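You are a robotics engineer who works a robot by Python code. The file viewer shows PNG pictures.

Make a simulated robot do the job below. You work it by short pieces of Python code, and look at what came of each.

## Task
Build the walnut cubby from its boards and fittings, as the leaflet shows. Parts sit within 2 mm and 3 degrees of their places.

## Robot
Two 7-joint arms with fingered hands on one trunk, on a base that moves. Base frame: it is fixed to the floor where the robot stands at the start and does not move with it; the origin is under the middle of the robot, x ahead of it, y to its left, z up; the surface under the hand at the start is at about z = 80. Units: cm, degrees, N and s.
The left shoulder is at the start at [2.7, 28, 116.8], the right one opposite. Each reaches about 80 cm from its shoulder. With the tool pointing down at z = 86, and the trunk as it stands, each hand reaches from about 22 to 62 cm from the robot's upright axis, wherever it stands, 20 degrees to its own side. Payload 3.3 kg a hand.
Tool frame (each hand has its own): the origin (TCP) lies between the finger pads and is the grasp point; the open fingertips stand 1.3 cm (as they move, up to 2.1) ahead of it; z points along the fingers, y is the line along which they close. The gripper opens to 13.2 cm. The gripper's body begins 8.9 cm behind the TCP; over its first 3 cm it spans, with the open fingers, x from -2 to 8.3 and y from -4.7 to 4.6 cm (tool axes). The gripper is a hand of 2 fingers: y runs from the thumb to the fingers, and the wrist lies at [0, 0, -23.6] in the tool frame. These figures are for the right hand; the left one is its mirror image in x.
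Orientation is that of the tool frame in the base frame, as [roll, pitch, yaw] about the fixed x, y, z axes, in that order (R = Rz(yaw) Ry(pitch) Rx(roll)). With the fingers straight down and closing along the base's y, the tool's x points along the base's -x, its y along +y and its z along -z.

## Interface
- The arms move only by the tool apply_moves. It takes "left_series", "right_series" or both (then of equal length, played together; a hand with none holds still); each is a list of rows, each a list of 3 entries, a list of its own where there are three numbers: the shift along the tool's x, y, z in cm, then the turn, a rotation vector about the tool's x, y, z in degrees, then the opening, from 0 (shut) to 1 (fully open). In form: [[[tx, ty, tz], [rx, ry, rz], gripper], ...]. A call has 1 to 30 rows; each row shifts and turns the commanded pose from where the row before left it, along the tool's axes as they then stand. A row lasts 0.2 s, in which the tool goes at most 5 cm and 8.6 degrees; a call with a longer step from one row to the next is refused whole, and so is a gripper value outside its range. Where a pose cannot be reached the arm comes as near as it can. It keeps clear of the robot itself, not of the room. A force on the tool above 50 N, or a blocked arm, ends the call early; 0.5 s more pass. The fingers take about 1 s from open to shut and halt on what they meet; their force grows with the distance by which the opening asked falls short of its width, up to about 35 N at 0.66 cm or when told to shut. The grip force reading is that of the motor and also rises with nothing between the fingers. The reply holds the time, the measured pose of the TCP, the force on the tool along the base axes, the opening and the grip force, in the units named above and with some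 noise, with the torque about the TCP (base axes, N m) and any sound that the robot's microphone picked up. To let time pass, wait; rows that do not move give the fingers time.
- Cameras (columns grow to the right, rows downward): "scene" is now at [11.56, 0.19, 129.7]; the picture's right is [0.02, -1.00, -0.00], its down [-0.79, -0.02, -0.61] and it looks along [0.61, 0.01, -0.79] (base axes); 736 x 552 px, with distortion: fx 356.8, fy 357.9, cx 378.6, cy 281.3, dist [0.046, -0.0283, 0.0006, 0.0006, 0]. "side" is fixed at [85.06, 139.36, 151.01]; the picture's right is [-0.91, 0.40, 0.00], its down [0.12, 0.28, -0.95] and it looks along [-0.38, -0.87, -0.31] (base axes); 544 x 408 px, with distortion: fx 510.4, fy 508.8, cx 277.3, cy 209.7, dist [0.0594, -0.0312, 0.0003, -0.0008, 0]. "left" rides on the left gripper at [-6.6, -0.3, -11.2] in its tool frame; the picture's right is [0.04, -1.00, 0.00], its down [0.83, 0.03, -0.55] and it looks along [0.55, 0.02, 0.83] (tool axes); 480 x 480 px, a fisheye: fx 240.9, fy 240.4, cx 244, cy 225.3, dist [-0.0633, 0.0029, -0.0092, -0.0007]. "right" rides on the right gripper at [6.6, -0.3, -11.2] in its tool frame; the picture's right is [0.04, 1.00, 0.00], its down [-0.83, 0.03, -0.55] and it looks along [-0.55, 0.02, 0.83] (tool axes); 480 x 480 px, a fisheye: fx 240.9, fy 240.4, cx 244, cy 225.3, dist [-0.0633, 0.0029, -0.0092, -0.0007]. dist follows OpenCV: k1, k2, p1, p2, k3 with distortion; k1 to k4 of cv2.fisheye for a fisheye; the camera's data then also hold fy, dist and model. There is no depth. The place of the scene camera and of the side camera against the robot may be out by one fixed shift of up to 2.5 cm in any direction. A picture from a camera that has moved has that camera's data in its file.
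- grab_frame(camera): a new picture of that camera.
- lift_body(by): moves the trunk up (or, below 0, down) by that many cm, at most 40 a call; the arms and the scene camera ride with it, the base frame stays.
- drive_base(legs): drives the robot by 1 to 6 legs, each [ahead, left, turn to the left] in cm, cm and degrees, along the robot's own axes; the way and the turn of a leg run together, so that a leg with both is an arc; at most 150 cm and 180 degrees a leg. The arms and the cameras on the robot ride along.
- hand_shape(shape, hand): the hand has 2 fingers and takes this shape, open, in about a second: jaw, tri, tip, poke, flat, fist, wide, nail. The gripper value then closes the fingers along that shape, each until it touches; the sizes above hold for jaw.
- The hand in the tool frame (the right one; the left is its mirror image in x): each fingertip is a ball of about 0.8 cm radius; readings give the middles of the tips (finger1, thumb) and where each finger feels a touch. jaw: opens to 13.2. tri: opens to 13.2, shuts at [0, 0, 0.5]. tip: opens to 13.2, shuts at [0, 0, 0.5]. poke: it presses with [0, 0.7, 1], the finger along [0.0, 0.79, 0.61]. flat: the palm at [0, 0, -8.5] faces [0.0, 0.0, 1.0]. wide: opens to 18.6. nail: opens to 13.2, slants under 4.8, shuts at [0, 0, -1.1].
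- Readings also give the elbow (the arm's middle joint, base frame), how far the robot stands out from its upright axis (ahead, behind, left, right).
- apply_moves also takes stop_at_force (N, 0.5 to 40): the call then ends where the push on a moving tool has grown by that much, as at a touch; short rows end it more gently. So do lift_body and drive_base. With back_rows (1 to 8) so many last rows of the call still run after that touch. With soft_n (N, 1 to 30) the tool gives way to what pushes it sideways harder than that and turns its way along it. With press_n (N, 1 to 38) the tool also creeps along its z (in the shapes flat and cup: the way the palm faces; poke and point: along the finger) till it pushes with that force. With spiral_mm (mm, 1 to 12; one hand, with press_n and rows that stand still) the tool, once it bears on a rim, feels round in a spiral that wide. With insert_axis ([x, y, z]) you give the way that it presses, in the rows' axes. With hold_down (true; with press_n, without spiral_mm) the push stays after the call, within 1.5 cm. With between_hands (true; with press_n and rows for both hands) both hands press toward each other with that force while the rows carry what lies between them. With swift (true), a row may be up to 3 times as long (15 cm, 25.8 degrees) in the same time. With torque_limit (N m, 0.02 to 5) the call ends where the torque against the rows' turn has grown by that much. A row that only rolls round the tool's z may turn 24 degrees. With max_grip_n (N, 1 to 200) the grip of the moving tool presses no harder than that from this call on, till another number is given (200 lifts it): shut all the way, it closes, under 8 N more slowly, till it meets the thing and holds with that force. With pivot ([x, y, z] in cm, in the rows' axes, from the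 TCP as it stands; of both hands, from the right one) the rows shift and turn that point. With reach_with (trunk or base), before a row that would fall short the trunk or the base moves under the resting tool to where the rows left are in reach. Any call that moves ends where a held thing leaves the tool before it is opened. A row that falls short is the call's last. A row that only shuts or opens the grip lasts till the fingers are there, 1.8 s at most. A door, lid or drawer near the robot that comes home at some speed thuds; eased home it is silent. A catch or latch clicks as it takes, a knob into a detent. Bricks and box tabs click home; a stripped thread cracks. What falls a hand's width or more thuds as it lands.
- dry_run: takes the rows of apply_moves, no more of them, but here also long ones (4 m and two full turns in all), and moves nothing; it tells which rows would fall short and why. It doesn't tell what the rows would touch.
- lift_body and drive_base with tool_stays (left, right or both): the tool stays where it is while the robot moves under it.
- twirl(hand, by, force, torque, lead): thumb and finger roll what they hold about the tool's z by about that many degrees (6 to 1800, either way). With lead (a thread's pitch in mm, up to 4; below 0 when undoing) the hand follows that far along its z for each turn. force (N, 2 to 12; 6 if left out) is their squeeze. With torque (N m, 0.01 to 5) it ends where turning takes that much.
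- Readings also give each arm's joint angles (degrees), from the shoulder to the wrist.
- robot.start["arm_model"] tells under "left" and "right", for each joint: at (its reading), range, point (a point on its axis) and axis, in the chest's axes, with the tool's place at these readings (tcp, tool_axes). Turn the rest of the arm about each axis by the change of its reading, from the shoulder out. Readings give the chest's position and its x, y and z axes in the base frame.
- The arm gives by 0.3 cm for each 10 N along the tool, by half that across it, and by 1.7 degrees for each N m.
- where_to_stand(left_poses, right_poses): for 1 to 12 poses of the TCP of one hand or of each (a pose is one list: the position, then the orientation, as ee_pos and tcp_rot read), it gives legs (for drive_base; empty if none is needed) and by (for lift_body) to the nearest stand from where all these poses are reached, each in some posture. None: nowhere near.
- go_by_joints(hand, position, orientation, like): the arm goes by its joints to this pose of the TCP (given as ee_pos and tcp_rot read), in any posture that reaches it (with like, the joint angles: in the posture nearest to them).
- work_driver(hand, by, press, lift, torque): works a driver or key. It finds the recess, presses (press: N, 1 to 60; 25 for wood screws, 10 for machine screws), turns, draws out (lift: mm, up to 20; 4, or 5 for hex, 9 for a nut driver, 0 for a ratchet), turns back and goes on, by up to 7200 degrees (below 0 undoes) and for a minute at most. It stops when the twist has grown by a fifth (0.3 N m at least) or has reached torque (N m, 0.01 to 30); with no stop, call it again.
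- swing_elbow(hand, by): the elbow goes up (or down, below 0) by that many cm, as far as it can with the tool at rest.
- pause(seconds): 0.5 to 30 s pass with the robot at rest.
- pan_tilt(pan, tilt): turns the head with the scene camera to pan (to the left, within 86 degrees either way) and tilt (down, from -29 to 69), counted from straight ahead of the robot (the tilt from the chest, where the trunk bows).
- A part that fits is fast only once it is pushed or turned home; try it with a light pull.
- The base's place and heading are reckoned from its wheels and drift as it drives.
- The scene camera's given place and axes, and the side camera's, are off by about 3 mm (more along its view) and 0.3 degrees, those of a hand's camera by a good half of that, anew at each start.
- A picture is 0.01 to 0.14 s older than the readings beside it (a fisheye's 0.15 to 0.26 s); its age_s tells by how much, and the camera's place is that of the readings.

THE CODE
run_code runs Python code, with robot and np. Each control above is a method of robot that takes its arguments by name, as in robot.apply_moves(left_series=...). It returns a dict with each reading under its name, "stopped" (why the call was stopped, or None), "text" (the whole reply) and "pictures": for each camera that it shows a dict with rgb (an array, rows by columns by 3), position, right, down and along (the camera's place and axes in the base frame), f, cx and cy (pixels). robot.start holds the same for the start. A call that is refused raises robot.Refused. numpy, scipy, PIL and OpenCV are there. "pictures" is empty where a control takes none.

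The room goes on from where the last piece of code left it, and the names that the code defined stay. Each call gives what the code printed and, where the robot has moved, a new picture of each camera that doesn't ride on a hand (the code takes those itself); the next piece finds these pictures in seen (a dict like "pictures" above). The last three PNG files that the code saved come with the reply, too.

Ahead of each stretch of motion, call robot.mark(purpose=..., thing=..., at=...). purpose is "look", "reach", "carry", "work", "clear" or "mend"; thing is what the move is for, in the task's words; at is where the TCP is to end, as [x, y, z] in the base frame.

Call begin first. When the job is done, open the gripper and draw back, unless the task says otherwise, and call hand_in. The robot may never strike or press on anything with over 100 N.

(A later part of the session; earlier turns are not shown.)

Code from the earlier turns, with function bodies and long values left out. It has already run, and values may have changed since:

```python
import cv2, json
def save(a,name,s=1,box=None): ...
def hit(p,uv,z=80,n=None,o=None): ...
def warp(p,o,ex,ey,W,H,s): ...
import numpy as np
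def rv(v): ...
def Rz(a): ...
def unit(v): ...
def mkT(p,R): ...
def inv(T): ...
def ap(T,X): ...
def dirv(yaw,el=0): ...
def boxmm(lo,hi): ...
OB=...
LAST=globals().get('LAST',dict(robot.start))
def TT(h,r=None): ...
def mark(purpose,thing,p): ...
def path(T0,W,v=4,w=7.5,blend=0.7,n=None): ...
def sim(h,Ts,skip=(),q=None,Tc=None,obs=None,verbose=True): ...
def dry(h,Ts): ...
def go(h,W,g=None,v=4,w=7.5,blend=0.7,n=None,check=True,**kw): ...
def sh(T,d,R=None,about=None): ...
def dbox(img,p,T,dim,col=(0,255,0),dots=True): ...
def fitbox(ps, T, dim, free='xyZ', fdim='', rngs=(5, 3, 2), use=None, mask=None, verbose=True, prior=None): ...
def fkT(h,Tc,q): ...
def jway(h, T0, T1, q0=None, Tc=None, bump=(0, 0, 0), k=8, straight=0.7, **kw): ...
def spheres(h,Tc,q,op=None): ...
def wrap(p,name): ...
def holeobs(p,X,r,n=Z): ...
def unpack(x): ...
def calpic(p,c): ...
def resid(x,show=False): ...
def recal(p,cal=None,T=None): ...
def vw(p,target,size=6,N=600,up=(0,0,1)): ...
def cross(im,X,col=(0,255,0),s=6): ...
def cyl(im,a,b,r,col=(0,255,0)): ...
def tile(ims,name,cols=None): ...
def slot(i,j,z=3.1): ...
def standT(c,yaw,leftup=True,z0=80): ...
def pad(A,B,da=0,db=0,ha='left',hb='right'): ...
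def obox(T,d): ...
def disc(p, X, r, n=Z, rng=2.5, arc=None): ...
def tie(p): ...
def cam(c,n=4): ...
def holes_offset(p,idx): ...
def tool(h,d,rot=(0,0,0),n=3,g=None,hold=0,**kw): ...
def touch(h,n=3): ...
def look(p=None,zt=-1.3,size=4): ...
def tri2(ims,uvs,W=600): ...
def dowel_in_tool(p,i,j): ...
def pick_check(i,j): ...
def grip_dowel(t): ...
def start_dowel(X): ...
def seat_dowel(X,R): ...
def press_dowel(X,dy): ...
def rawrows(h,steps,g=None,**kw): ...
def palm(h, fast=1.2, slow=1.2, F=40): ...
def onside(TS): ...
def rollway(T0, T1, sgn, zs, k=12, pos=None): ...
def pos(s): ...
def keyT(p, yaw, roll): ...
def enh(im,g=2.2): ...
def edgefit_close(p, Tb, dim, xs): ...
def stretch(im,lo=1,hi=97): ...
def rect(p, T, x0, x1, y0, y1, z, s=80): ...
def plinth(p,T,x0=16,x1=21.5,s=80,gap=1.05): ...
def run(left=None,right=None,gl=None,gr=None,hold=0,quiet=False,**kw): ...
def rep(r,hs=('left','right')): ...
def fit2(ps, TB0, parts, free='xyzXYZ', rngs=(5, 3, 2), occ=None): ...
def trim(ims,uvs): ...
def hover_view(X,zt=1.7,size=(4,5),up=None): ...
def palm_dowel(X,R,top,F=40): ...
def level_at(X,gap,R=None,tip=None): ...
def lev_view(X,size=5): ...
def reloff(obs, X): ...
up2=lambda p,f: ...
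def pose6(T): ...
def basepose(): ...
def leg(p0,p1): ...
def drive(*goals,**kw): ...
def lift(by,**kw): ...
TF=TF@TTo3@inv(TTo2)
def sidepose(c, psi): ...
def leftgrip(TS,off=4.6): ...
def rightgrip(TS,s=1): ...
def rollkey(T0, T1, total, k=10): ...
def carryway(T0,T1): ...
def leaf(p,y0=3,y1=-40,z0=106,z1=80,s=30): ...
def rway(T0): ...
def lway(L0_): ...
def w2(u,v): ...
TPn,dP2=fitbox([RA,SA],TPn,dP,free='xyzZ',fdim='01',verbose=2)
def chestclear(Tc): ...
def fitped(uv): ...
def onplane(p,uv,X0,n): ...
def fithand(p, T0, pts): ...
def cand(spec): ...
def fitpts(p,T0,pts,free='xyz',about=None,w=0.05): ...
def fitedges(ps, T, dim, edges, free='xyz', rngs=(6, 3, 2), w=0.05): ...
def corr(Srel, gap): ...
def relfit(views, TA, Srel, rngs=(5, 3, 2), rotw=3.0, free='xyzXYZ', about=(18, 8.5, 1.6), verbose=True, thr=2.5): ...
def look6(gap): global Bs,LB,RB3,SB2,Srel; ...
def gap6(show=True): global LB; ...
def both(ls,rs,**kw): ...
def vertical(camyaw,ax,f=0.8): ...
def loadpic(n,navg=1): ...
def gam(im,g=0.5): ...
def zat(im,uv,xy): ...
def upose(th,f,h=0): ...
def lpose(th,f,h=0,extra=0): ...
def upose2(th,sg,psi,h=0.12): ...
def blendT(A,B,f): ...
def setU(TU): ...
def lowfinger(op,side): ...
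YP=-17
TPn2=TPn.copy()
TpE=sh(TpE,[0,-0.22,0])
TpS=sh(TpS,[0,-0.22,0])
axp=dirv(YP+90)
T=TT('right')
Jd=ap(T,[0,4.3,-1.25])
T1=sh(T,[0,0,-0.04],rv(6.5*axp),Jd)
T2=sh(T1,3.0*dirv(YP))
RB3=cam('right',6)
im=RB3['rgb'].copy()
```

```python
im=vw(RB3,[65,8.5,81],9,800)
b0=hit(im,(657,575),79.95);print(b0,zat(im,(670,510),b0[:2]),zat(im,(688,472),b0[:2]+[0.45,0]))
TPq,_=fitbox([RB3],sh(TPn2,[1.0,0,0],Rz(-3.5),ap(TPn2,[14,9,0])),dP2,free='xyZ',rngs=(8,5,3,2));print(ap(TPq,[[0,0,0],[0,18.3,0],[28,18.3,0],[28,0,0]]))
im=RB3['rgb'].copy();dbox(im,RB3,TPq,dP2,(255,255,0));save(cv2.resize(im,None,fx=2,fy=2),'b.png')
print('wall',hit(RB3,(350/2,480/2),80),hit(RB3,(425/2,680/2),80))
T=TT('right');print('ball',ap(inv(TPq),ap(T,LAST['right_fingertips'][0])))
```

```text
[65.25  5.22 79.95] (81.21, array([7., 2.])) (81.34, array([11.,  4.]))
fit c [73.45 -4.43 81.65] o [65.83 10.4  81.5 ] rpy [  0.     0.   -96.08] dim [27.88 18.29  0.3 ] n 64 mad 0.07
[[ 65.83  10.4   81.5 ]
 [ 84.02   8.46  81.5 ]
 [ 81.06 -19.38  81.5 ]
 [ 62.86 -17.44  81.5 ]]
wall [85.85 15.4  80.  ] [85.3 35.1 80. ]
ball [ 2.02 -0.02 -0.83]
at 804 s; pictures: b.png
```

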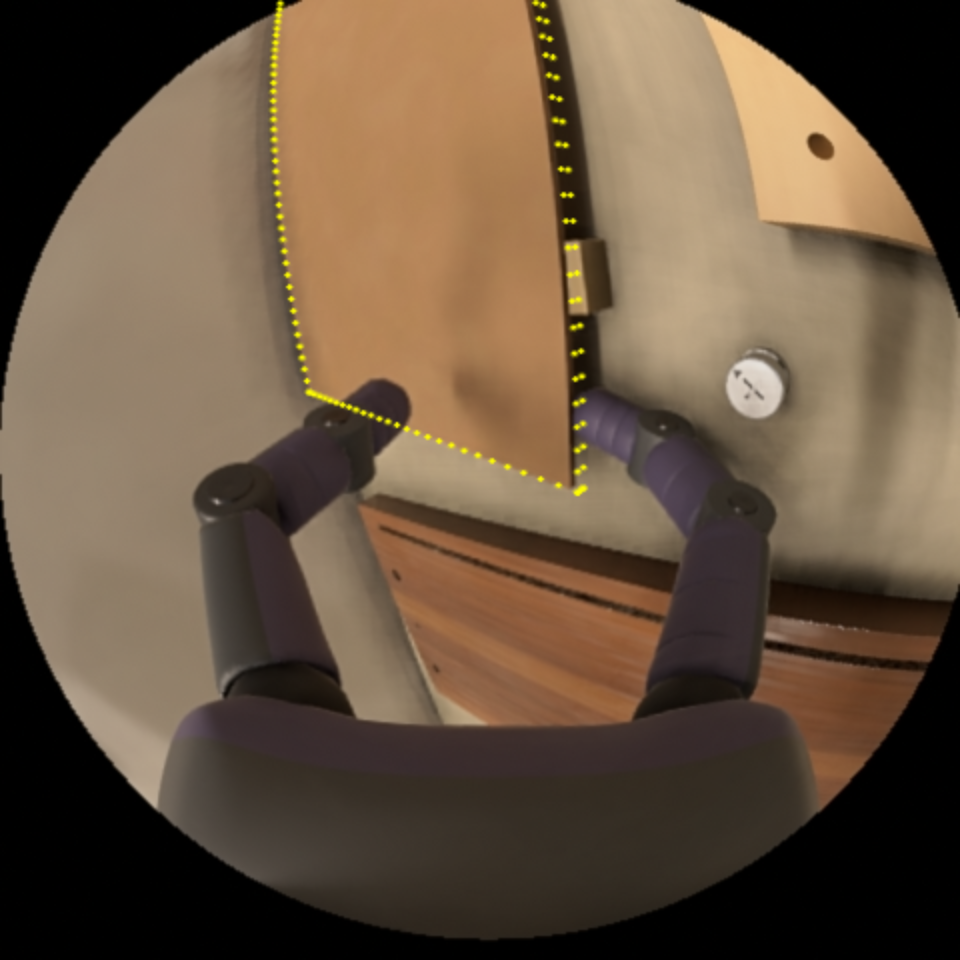

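```python
T=TT('right');tb=np.array([0,3.0,0.55]);B0=ap(T,tb)+[0,0,0.05];print(B0)
def roll(f_,adv): 
    R=rv(-25*f_*axp)@T[:3,:3];return mkT(B0+adv*dirv(-6)+[0,0,2.4*f_]-R@tb,R)
W=[roll(f_,1.6*f_) for f_ in (0.25,0.5,0.75,1)];K1=path(T,W,w=3.5,blend=0);K2=path(K1[-1],[roll(1,5.2)],v=0.5)
Q,_,c_=sim('right',K1+K2,skip=('table','panel','cam1','top'));print(Q.round()[[0,len(K1),-1]],c_.round(1));t=dry('right',K1+K2);print(t)
print([round(float((ap(k_,[[0,4.3,-1.4],[0,5.15,-4.7]])[:,2]-[1.05,1.15]).min()),2) for k_ in K1])
if 'every row' in t:
    mark("work","back panel",K2[-1][:3,3])
    r=run(right=K1,stop_at_force=6);print(ap(TT('right'),LAST['right_fingertips']))
    RB3=cam('right',6);save(up2(RB3,2),'b.png');save(gam(vw(RB3,[67,8.3,83],9,800),0.7)['rgb'],'a.png')
```

```text
[65.73  8.33 80.86]
sim right n 18 err 0.4@17 clear 1.3 leaf@16 margin 3 j4@17 qend [  42.    2. -115.    5.   -0.  -48.  -40.]
[[  61.   16. -125.   46.  -34.  -41.   -9.]
 [  50.    6. -131.   30.  -27.  -61.   -7.]
 [  42.    2. -115.    5.   -0.  -48.  -40.]] [4.2 3.9 3.6 3.4 3.2 3.1 3.1 3.2 3.3 3.3 3.3 3.3 3.3 3.3 3.1 1.9 1.3 2.4]
right hand would fall short: row 18 (row 18: the arm is stretched; short by 0.4 cm and 0.0 degrees; the last pose is in reach with the trunk moved by -10.0 cm; with reach_with the robot looks for a place from which the rows are in reach)
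right fingertips at the last pose, as now bent (base frame): [[71.5, -7.3, 83.1], [73.3, -8.3, 88.8]]
[80.31, 80.5, 80.69, 80.87, 81.06, 81.24, 81.42, 81.59, 81.66]
at 804 s; pictures: scene, side
```

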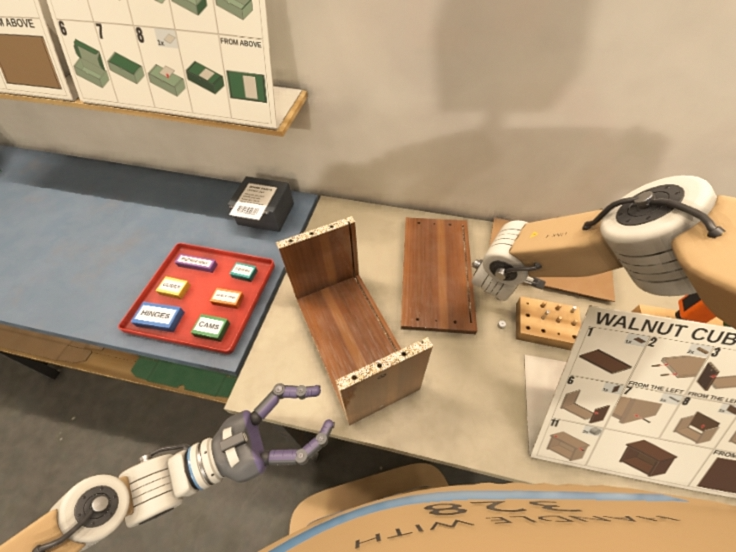

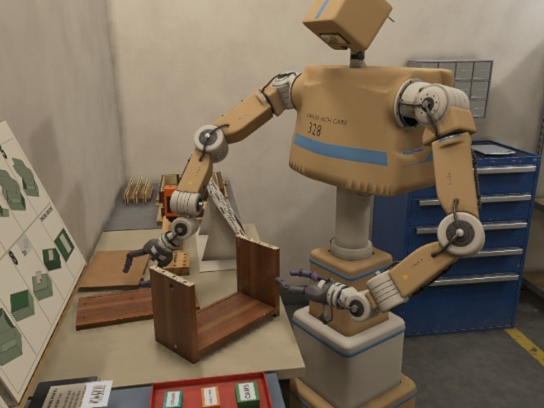

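```python
import inspect,time
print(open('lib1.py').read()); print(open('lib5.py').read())
ps={c:cam(c,3) for c in ['scene','side','right','left']}
save(ps['scene'],'a.png',1.6);save(ps['side'],'b.png',2);tile([ps['left'],ps['right']],'c.png')
rep(LAST)
```

```text
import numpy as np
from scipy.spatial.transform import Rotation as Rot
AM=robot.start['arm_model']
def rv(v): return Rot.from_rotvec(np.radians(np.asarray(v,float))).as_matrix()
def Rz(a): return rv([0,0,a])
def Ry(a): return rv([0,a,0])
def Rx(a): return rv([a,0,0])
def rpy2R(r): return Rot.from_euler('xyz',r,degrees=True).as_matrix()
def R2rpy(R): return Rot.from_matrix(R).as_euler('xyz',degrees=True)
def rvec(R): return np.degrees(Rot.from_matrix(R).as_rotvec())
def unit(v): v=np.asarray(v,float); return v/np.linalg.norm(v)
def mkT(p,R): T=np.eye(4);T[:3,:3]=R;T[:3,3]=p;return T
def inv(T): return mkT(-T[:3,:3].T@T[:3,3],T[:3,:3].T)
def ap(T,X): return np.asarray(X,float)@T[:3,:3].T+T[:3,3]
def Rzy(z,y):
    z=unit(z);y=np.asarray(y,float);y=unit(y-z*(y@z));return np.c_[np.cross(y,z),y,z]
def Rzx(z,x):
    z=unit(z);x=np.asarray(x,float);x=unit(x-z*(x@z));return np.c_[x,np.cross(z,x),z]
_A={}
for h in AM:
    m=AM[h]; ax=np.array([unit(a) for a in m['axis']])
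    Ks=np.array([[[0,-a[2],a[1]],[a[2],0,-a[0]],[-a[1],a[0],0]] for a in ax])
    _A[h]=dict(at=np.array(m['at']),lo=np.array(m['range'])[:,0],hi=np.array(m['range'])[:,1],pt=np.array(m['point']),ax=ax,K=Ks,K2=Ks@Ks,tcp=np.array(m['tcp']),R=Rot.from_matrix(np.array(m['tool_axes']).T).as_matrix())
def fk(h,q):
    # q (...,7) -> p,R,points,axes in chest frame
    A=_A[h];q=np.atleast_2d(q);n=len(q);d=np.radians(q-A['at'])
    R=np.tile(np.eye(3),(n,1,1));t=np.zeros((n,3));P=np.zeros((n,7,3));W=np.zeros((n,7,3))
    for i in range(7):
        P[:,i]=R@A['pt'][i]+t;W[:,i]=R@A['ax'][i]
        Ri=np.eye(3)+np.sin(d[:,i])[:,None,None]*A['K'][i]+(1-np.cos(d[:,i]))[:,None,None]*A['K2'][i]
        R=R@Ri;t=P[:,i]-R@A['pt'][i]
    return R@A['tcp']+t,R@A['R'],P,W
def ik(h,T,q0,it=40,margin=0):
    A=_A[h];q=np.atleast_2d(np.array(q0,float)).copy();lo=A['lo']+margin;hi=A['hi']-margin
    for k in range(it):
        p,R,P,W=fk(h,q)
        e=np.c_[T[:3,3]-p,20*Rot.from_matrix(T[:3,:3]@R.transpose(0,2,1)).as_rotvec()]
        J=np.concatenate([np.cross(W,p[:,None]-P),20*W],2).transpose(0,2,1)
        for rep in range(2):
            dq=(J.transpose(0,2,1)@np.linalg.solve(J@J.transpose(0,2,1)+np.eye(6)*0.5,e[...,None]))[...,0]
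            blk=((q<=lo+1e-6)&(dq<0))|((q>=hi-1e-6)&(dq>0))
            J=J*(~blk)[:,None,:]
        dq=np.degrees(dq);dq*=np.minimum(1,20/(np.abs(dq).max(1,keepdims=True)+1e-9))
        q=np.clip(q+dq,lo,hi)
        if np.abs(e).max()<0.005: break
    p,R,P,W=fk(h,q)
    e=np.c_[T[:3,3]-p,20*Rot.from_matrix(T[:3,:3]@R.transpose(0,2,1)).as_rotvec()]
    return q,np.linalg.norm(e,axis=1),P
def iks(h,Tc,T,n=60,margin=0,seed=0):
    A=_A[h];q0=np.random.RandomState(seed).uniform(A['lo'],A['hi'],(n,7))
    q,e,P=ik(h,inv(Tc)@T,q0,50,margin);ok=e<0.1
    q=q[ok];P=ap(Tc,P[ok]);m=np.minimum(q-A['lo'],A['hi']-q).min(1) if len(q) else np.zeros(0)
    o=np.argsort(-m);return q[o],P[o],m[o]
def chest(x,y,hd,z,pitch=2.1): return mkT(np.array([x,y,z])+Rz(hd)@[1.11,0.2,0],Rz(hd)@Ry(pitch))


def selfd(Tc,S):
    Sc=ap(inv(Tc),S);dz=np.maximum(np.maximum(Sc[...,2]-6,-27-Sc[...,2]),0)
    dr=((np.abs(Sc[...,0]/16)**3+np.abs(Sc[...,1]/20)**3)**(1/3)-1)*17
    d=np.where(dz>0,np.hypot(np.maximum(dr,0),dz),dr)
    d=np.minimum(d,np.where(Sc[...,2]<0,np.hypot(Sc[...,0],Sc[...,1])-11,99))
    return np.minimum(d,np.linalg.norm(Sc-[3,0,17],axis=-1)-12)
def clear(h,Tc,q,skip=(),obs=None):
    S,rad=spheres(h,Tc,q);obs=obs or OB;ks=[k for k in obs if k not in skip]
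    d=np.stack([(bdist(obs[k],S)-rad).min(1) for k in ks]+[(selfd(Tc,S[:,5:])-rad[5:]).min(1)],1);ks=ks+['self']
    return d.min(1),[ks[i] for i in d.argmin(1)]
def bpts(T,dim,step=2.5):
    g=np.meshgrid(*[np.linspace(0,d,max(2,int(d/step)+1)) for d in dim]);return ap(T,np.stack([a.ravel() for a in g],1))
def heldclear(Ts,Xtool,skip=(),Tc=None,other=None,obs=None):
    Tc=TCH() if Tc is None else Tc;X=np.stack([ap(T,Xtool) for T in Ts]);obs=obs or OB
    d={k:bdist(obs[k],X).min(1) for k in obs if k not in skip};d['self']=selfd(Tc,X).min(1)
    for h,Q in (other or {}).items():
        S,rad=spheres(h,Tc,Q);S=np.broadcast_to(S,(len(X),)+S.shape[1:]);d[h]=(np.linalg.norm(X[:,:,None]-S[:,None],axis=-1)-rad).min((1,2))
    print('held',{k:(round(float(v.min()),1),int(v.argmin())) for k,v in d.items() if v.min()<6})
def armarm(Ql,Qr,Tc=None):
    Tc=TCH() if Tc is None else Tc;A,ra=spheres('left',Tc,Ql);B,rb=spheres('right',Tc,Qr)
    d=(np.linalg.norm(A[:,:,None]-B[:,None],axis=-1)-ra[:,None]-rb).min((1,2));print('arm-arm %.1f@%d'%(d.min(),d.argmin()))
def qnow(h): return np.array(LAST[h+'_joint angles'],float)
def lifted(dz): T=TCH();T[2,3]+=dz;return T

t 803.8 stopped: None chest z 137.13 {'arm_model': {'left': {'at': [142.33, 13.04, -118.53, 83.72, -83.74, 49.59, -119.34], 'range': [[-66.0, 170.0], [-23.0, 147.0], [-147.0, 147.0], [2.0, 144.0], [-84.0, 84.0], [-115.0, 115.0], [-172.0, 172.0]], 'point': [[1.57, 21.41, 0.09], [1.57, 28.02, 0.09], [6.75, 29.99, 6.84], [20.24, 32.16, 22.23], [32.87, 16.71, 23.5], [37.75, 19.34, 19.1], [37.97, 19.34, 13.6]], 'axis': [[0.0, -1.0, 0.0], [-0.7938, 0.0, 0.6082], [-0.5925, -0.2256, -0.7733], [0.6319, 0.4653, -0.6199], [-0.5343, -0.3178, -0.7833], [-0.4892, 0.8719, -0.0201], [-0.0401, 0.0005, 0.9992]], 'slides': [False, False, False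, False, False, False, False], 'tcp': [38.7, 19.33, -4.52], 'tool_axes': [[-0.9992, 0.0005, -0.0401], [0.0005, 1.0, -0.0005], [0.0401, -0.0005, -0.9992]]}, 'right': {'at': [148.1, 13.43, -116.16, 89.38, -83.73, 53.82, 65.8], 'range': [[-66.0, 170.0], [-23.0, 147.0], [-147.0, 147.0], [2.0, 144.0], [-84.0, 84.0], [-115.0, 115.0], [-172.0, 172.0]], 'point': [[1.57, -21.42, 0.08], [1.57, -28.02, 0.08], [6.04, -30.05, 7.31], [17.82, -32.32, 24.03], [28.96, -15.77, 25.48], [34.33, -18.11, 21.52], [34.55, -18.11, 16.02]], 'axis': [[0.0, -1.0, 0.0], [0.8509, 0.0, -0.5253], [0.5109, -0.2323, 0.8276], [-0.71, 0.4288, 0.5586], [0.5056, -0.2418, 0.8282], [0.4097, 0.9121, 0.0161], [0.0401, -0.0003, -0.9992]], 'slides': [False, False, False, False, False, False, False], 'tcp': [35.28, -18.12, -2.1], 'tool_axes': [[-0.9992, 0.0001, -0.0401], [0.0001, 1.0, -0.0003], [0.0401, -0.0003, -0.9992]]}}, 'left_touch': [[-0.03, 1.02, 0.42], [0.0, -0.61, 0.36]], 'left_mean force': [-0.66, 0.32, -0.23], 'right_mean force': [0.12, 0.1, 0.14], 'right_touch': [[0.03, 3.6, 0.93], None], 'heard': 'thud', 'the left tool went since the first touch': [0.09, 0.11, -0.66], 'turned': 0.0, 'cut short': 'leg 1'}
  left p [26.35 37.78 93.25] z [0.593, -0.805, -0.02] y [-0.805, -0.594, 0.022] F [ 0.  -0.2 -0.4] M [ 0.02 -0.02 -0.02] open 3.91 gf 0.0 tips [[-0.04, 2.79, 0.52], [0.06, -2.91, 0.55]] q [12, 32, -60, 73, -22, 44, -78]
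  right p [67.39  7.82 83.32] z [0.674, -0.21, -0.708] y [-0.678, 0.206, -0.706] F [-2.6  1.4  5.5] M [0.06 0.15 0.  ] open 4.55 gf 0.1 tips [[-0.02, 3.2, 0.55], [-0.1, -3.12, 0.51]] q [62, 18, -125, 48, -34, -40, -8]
at 804 s; pictures: a.png, b.png, c.png
```

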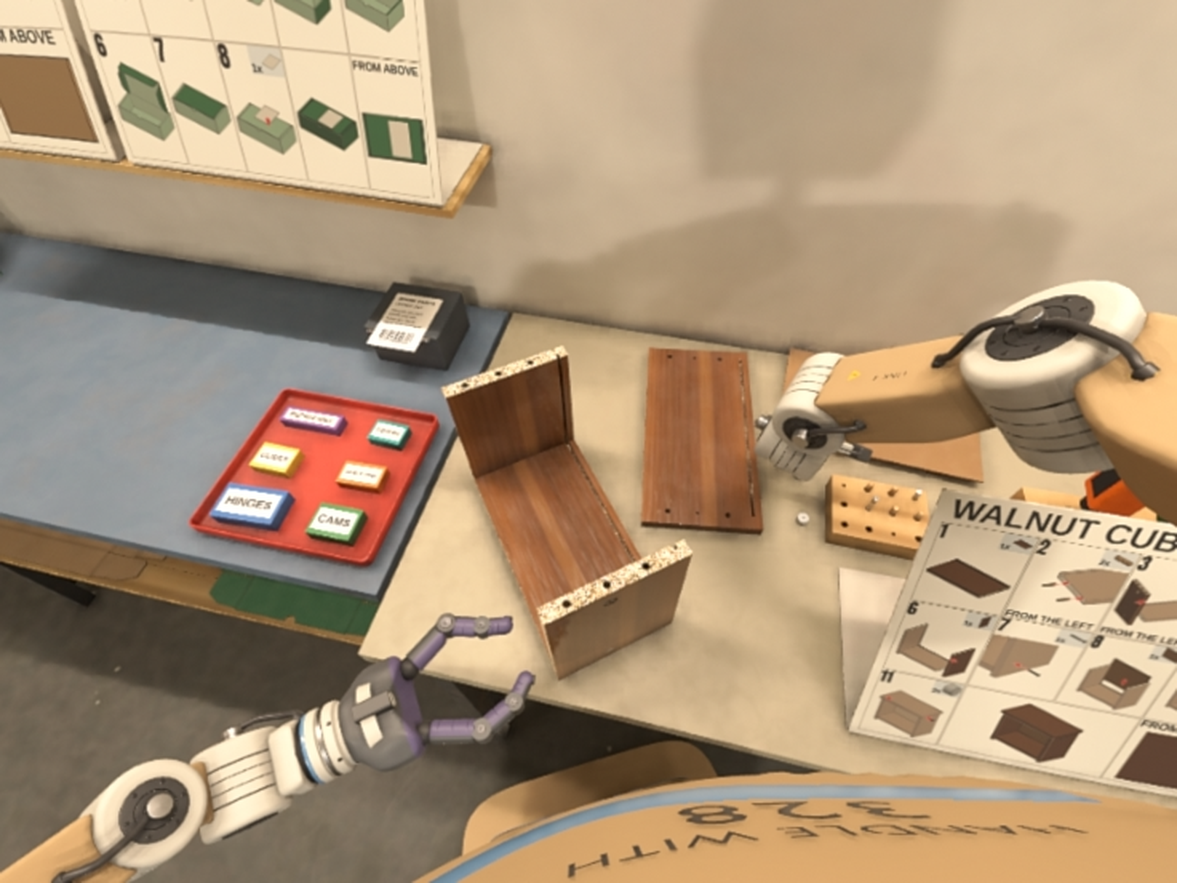

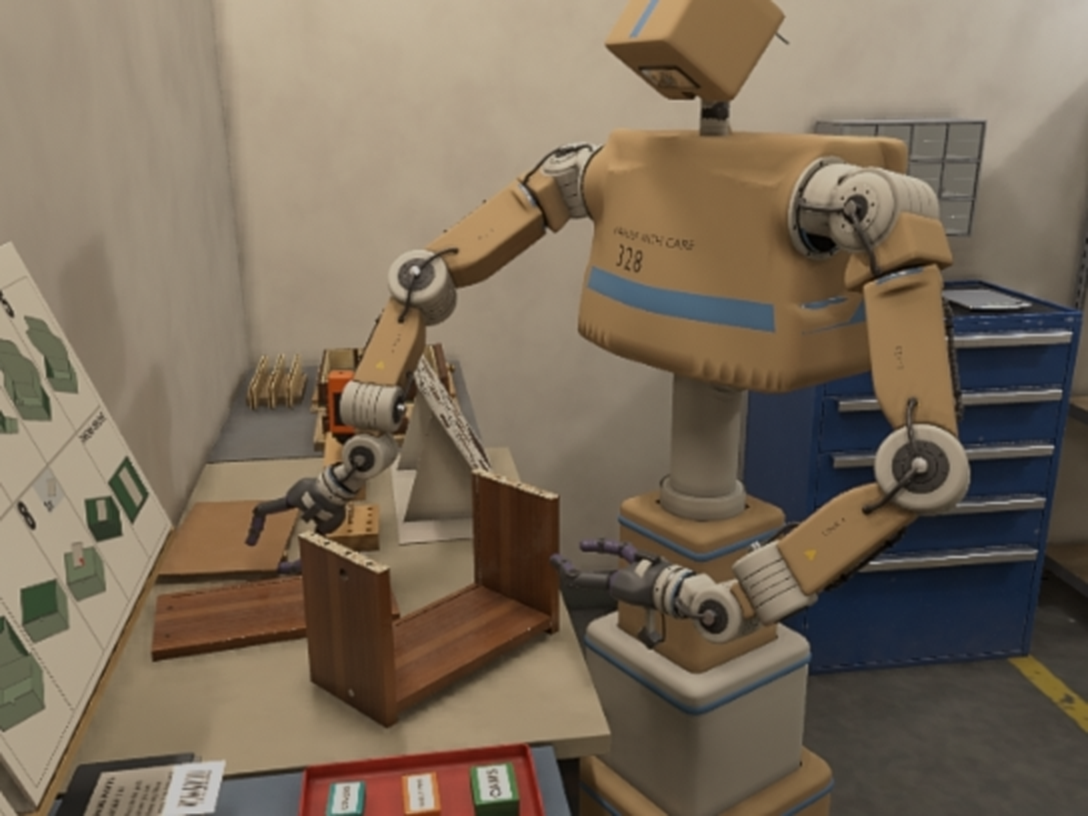

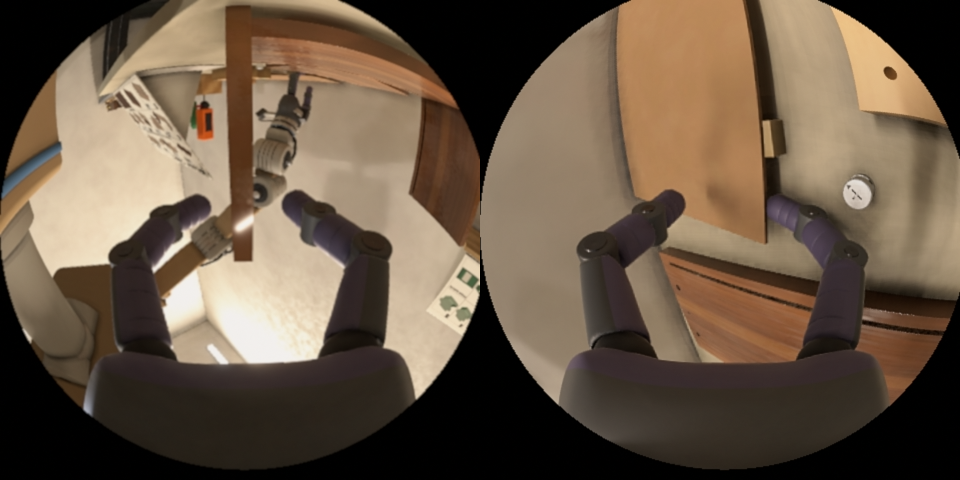

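```python
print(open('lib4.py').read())
print(TPq.round(2),dP2,B0,tb)
for k,v in OB.items(): 
    T=inv(v[0]);print(k,T[:3,3].round(1),v[1].round(1))
import os
print(sorted(os.listdir('.')))
```

```text
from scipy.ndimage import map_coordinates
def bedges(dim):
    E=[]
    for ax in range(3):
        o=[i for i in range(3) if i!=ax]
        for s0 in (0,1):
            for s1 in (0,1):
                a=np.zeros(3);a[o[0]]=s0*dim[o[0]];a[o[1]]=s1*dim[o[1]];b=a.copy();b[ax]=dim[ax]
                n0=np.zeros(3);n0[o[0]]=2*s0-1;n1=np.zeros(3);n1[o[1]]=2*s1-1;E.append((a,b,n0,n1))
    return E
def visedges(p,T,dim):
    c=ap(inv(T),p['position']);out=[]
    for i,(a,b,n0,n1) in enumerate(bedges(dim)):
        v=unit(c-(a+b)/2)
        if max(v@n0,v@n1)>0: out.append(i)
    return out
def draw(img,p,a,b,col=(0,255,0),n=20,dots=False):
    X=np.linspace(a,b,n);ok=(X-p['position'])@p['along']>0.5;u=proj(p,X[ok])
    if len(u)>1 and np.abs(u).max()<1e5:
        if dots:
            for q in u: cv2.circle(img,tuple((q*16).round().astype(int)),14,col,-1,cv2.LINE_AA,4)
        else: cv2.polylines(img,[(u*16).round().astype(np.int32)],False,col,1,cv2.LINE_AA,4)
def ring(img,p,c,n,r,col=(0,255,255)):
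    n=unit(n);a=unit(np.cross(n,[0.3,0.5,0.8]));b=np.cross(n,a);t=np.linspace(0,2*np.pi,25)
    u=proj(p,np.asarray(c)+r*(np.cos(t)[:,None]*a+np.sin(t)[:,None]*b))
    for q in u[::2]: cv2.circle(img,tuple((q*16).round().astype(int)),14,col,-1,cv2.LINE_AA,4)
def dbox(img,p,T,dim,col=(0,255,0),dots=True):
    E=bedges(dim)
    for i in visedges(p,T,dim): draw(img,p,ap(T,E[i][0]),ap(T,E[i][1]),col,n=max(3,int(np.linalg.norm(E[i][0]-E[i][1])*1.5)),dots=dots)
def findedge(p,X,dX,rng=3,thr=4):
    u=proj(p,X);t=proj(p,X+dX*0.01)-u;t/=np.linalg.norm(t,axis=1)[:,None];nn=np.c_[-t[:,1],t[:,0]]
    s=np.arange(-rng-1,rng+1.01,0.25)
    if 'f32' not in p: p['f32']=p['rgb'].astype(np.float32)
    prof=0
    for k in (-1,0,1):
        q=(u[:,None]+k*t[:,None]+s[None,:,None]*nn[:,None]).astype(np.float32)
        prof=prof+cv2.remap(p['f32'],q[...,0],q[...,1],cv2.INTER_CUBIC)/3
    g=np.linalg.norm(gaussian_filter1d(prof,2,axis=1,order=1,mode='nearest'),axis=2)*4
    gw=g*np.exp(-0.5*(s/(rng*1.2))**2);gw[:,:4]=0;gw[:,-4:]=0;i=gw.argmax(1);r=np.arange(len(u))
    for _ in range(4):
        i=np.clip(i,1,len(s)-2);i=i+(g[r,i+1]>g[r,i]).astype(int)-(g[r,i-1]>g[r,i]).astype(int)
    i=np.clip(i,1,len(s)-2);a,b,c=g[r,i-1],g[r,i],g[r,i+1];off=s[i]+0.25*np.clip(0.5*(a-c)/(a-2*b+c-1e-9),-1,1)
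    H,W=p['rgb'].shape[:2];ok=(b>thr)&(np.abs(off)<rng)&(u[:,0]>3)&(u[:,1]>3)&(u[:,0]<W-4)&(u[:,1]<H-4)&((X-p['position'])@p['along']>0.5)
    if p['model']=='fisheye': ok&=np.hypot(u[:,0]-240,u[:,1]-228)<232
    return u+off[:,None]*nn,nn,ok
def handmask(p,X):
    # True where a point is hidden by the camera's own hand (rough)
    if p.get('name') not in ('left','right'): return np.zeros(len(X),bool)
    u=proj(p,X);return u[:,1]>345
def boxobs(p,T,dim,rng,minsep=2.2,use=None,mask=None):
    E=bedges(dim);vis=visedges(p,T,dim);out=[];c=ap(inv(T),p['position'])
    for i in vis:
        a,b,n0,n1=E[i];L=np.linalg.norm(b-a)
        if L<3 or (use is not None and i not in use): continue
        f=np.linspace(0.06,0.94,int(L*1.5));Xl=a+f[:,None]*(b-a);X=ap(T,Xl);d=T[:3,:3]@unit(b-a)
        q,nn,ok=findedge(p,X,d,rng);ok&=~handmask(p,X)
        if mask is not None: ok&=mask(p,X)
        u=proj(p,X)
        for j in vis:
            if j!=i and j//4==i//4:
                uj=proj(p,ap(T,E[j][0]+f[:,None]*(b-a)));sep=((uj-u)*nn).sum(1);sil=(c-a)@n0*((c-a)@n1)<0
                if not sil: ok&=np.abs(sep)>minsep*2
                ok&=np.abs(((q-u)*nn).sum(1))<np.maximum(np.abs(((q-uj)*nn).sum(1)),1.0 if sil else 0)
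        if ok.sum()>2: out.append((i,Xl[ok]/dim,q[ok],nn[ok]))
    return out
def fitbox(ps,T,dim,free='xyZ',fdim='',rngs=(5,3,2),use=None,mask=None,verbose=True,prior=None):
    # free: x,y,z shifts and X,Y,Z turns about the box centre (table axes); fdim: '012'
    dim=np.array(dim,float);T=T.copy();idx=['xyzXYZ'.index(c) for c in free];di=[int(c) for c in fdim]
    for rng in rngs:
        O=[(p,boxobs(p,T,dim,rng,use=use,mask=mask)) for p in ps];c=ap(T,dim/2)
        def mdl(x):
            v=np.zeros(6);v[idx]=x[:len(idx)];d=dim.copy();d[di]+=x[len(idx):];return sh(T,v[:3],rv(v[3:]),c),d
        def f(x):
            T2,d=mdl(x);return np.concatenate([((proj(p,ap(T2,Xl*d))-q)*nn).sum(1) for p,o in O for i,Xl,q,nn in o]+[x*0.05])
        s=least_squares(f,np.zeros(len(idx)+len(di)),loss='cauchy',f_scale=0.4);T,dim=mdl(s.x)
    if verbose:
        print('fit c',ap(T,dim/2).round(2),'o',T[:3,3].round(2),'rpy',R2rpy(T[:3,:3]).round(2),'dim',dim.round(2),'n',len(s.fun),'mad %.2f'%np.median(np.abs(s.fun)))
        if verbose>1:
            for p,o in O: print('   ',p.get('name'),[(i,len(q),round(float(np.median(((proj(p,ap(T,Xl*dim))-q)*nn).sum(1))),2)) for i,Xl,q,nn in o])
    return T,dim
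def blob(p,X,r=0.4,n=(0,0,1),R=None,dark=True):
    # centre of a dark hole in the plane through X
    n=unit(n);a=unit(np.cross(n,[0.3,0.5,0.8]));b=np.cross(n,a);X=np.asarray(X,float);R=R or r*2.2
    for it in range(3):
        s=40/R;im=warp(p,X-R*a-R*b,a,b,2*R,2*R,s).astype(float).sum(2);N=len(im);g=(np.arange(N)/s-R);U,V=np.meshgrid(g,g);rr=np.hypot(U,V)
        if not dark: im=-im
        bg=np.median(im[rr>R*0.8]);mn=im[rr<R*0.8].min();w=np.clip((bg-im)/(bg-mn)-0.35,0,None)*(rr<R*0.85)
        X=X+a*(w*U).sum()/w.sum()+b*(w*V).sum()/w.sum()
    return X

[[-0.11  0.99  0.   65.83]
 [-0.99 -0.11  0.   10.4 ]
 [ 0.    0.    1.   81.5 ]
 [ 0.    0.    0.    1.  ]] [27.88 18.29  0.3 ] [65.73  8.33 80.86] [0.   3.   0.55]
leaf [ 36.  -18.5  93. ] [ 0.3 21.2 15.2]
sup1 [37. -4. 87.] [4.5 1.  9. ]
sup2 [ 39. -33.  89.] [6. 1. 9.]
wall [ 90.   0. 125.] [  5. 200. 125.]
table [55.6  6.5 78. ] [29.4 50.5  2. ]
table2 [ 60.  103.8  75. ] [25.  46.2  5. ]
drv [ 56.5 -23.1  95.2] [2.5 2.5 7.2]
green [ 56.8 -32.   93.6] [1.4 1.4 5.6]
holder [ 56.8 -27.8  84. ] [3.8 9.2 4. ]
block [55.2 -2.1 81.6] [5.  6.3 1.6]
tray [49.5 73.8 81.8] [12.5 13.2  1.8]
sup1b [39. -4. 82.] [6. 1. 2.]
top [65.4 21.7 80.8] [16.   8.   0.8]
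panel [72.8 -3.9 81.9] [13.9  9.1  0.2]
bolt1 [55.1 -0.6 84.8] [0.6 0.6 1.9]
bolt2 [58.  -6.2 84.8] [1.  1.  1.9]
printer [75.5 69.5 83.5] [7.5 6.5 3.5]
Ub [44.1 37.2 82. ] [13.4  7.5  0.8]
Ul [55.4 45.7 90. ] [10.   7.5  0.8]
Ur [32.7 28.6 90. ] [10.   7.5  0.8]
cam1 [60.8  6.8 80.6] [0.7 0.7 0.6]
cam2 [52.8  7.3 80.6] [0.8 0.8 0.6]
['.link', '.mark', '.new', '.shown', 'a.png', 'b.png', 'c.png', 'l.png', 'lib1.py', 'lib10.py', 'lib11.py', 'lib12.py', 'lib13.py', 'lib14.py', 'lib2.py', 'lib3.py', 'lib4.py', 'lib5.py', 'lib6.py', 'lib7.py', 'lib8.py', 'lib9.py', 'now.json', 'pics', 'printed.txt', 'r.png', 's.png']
at 804 s; pictures: none, as the robot has not moved
```

```python
L=sorted(os.listdir('pics'));print(len(L),L[:30],L[-20:])
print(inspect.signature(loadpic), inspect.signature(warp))
p0=robot.start['pictures']['scene']
save(p0,'a.png',1.7)
```

```text
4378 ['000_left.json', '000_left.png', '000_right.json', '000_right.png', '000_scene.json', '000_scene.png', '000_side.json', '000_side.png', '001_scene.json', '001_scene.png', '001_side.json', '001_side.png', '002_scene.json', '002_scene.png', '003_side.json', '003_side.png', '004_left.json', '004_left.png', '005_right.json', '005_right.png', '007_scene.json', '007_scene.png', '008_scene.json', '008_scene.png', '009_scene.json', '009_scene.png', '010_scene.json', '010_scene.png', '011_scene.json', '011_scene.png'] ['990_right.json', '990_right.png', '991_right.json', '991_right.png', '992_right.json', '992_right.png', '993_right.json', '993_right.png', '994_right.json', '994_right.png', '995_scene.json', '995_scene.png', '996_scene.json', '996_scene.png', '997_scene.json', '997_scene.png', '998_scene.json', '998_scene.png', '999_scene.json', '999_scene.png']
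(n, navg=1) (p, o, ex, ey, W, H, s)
at 804 s; pictures: a.png
```

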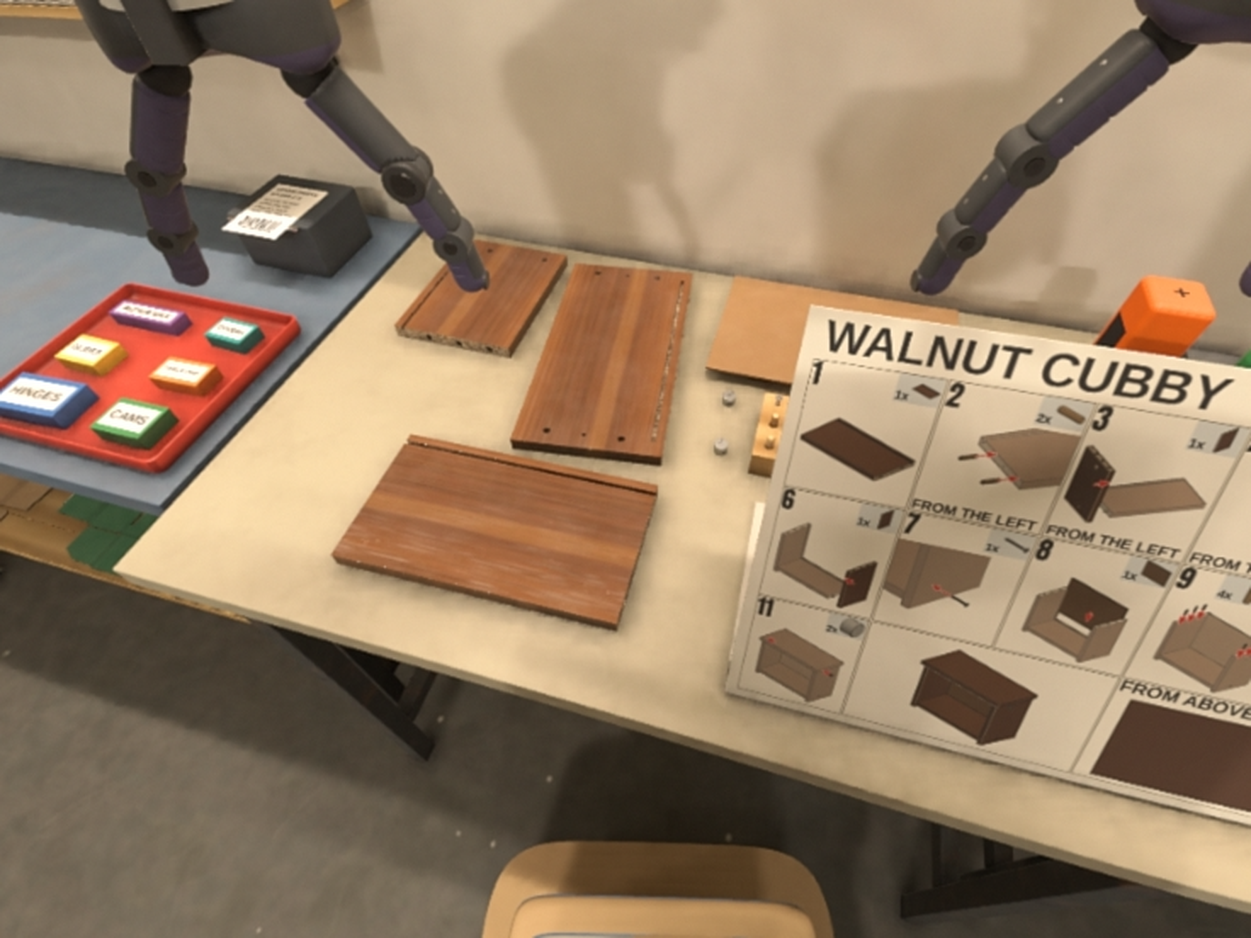

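```python
from PIL import Image
ims=[np.array(Image.open('pics/%03d_scene.png'%i).convert('RGB')).astype(float) for i in range(7,12)]
print([np.abs(a-ims[0]).mean().round(1) for a in ims])
m=np.mean(ims,0).astype(np.uint8)
save(m,'a.png',2)
```

```text
[np.float64(0.0), np.float64(0.8), np.float64(0.8), np.float64(0.8), np.float64(0.8)]
at 804 s; pictures: a.png
```

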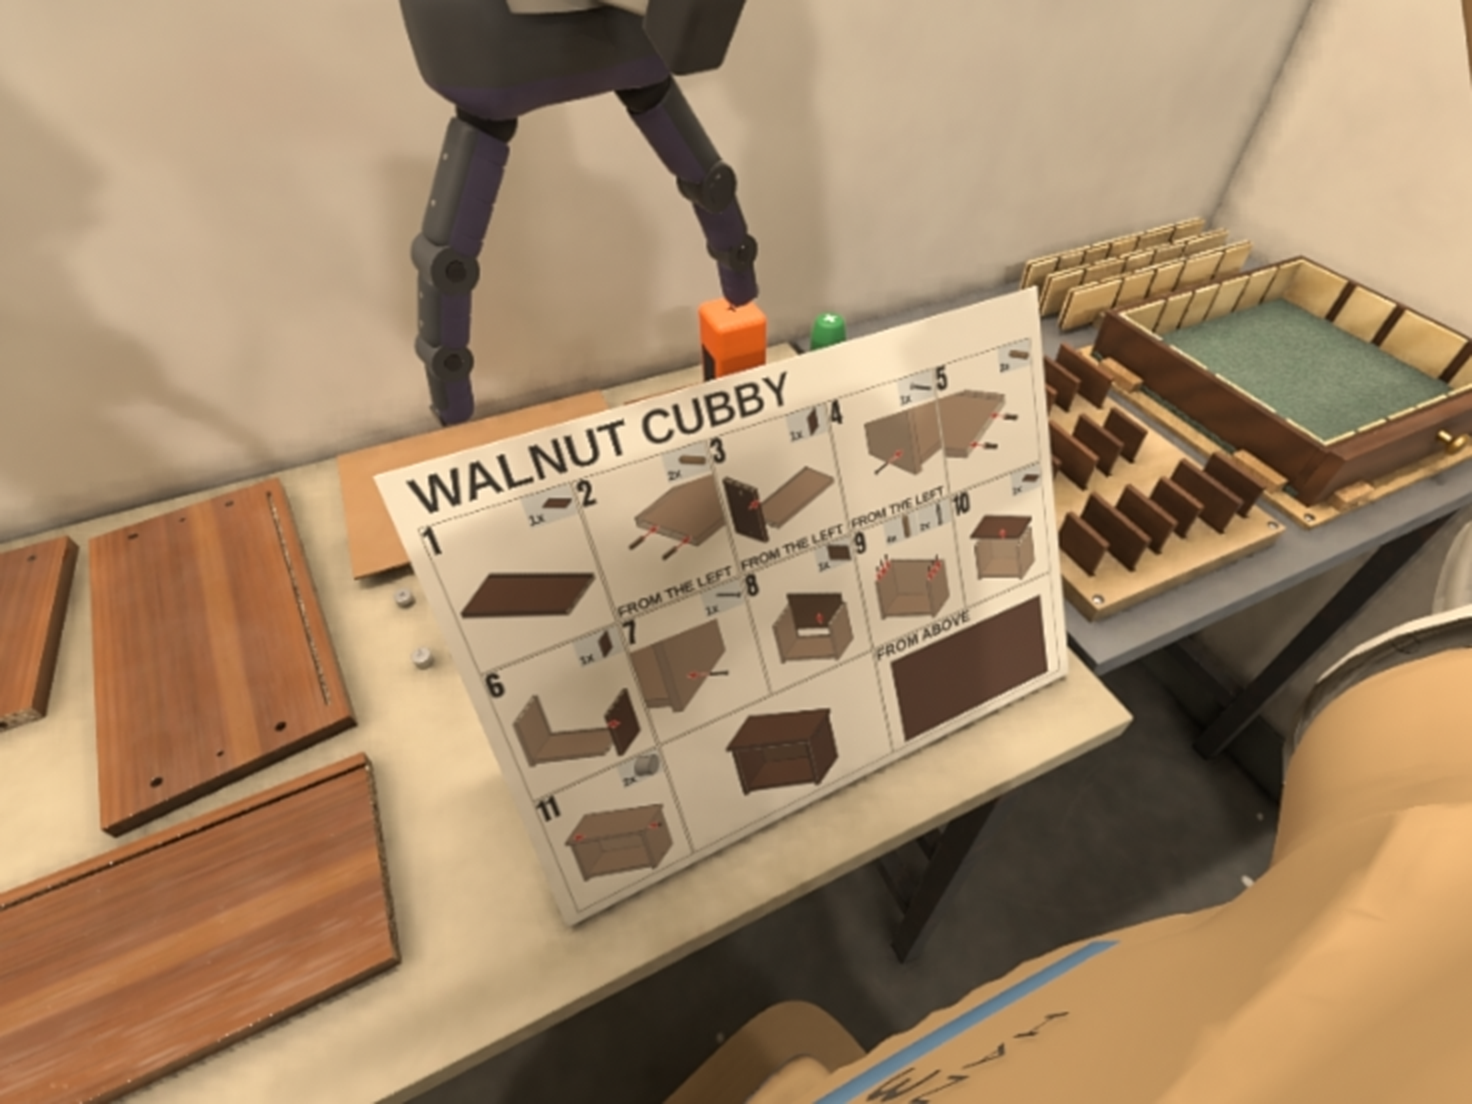

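```python
import json
p=loadpic(7,5) if False else None
a=m[240:350,365:535];b=m[340:450,260:430]
save(cv2.resize(a,None,fx=8,fy=8,interpolation=cv2.INTER_CUBIC),'a.png');save(cv2.resize(b,None,fx=8,fy=8,interpolation=cv2.INTER_CUBIC),'b.png')
# find saved hand pictures that looked at the leaflet from close by
best_=[]
for f in L:
    if f.endswith('.json'):
        try: d=json.load(open('pics/'+f))
        except: continue
        if 'position' not in d: continue
        P=ap(inv(TF),d['position']);al=TF[:3,:3].T@np.array(d['along']);tg=np.array([35,-28,92]);v=tg-P;dist=np.linalg.norm(v);nrm=np.array([-np.cos(np.radians(31)),0,np.sin(np.radians(31))])
        c=-unit(v)@nrm
        if unit(v)@al>0.65 and c>0.3: best_.append((d['f']/dist*c**.5,f,round(dist),round(c,2)))
best_.sort(reverse=True);print(best_[:15])
```

```text
[(np.float64(6.163881906023156), '062_scene.json', 52, np.float64(0.79)), (np.float64(6.163881906023156), '029_scene.json', 52, np.float64(0.79)), (np.float64(6.163881906023156), '028_scene.json', 52, np.float64(0.79)), (np.float64(6.163881906023156), '027_scene.json', 52, np.float64(0.79)), (np.float64(6.163881906023156), '026_scene.json', 52, np.float64(0.79)), (np.float64(6.163881906023156), '025_scene.json', 52, np.float64(0.79)), (np.float64(6.163881906023156), '024_scene.json', 52, np.float64(0.79)), (np.float64(6.163881906023156), '023_scene.json', 52, np.float64(0.79)), (np.float64(6.163881906023156), '022_scene.json', 52, np.float64(0.79)), (np.float64(6.163881906023156), '021_scene.json', 52, np.float64(0.79)), (np.float64(6.163881906023156), '020_scene.json', 52, np.float64(0.79)), (np.float64(6.163881906023156), '019_scene.json', 52, np.float64(0.79)), (np.float64(6.163881906023156), '018_scene.json', 52, np.float64(0.79)), (np.float64(6.163881906023156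), '017_scene.json', 52, np.float64(0.79)), (np.float64(6.163881906023156), '016_scene.json', 52, np.float64(0.79))]
at 804 s; pictures: a.png, b.png
```

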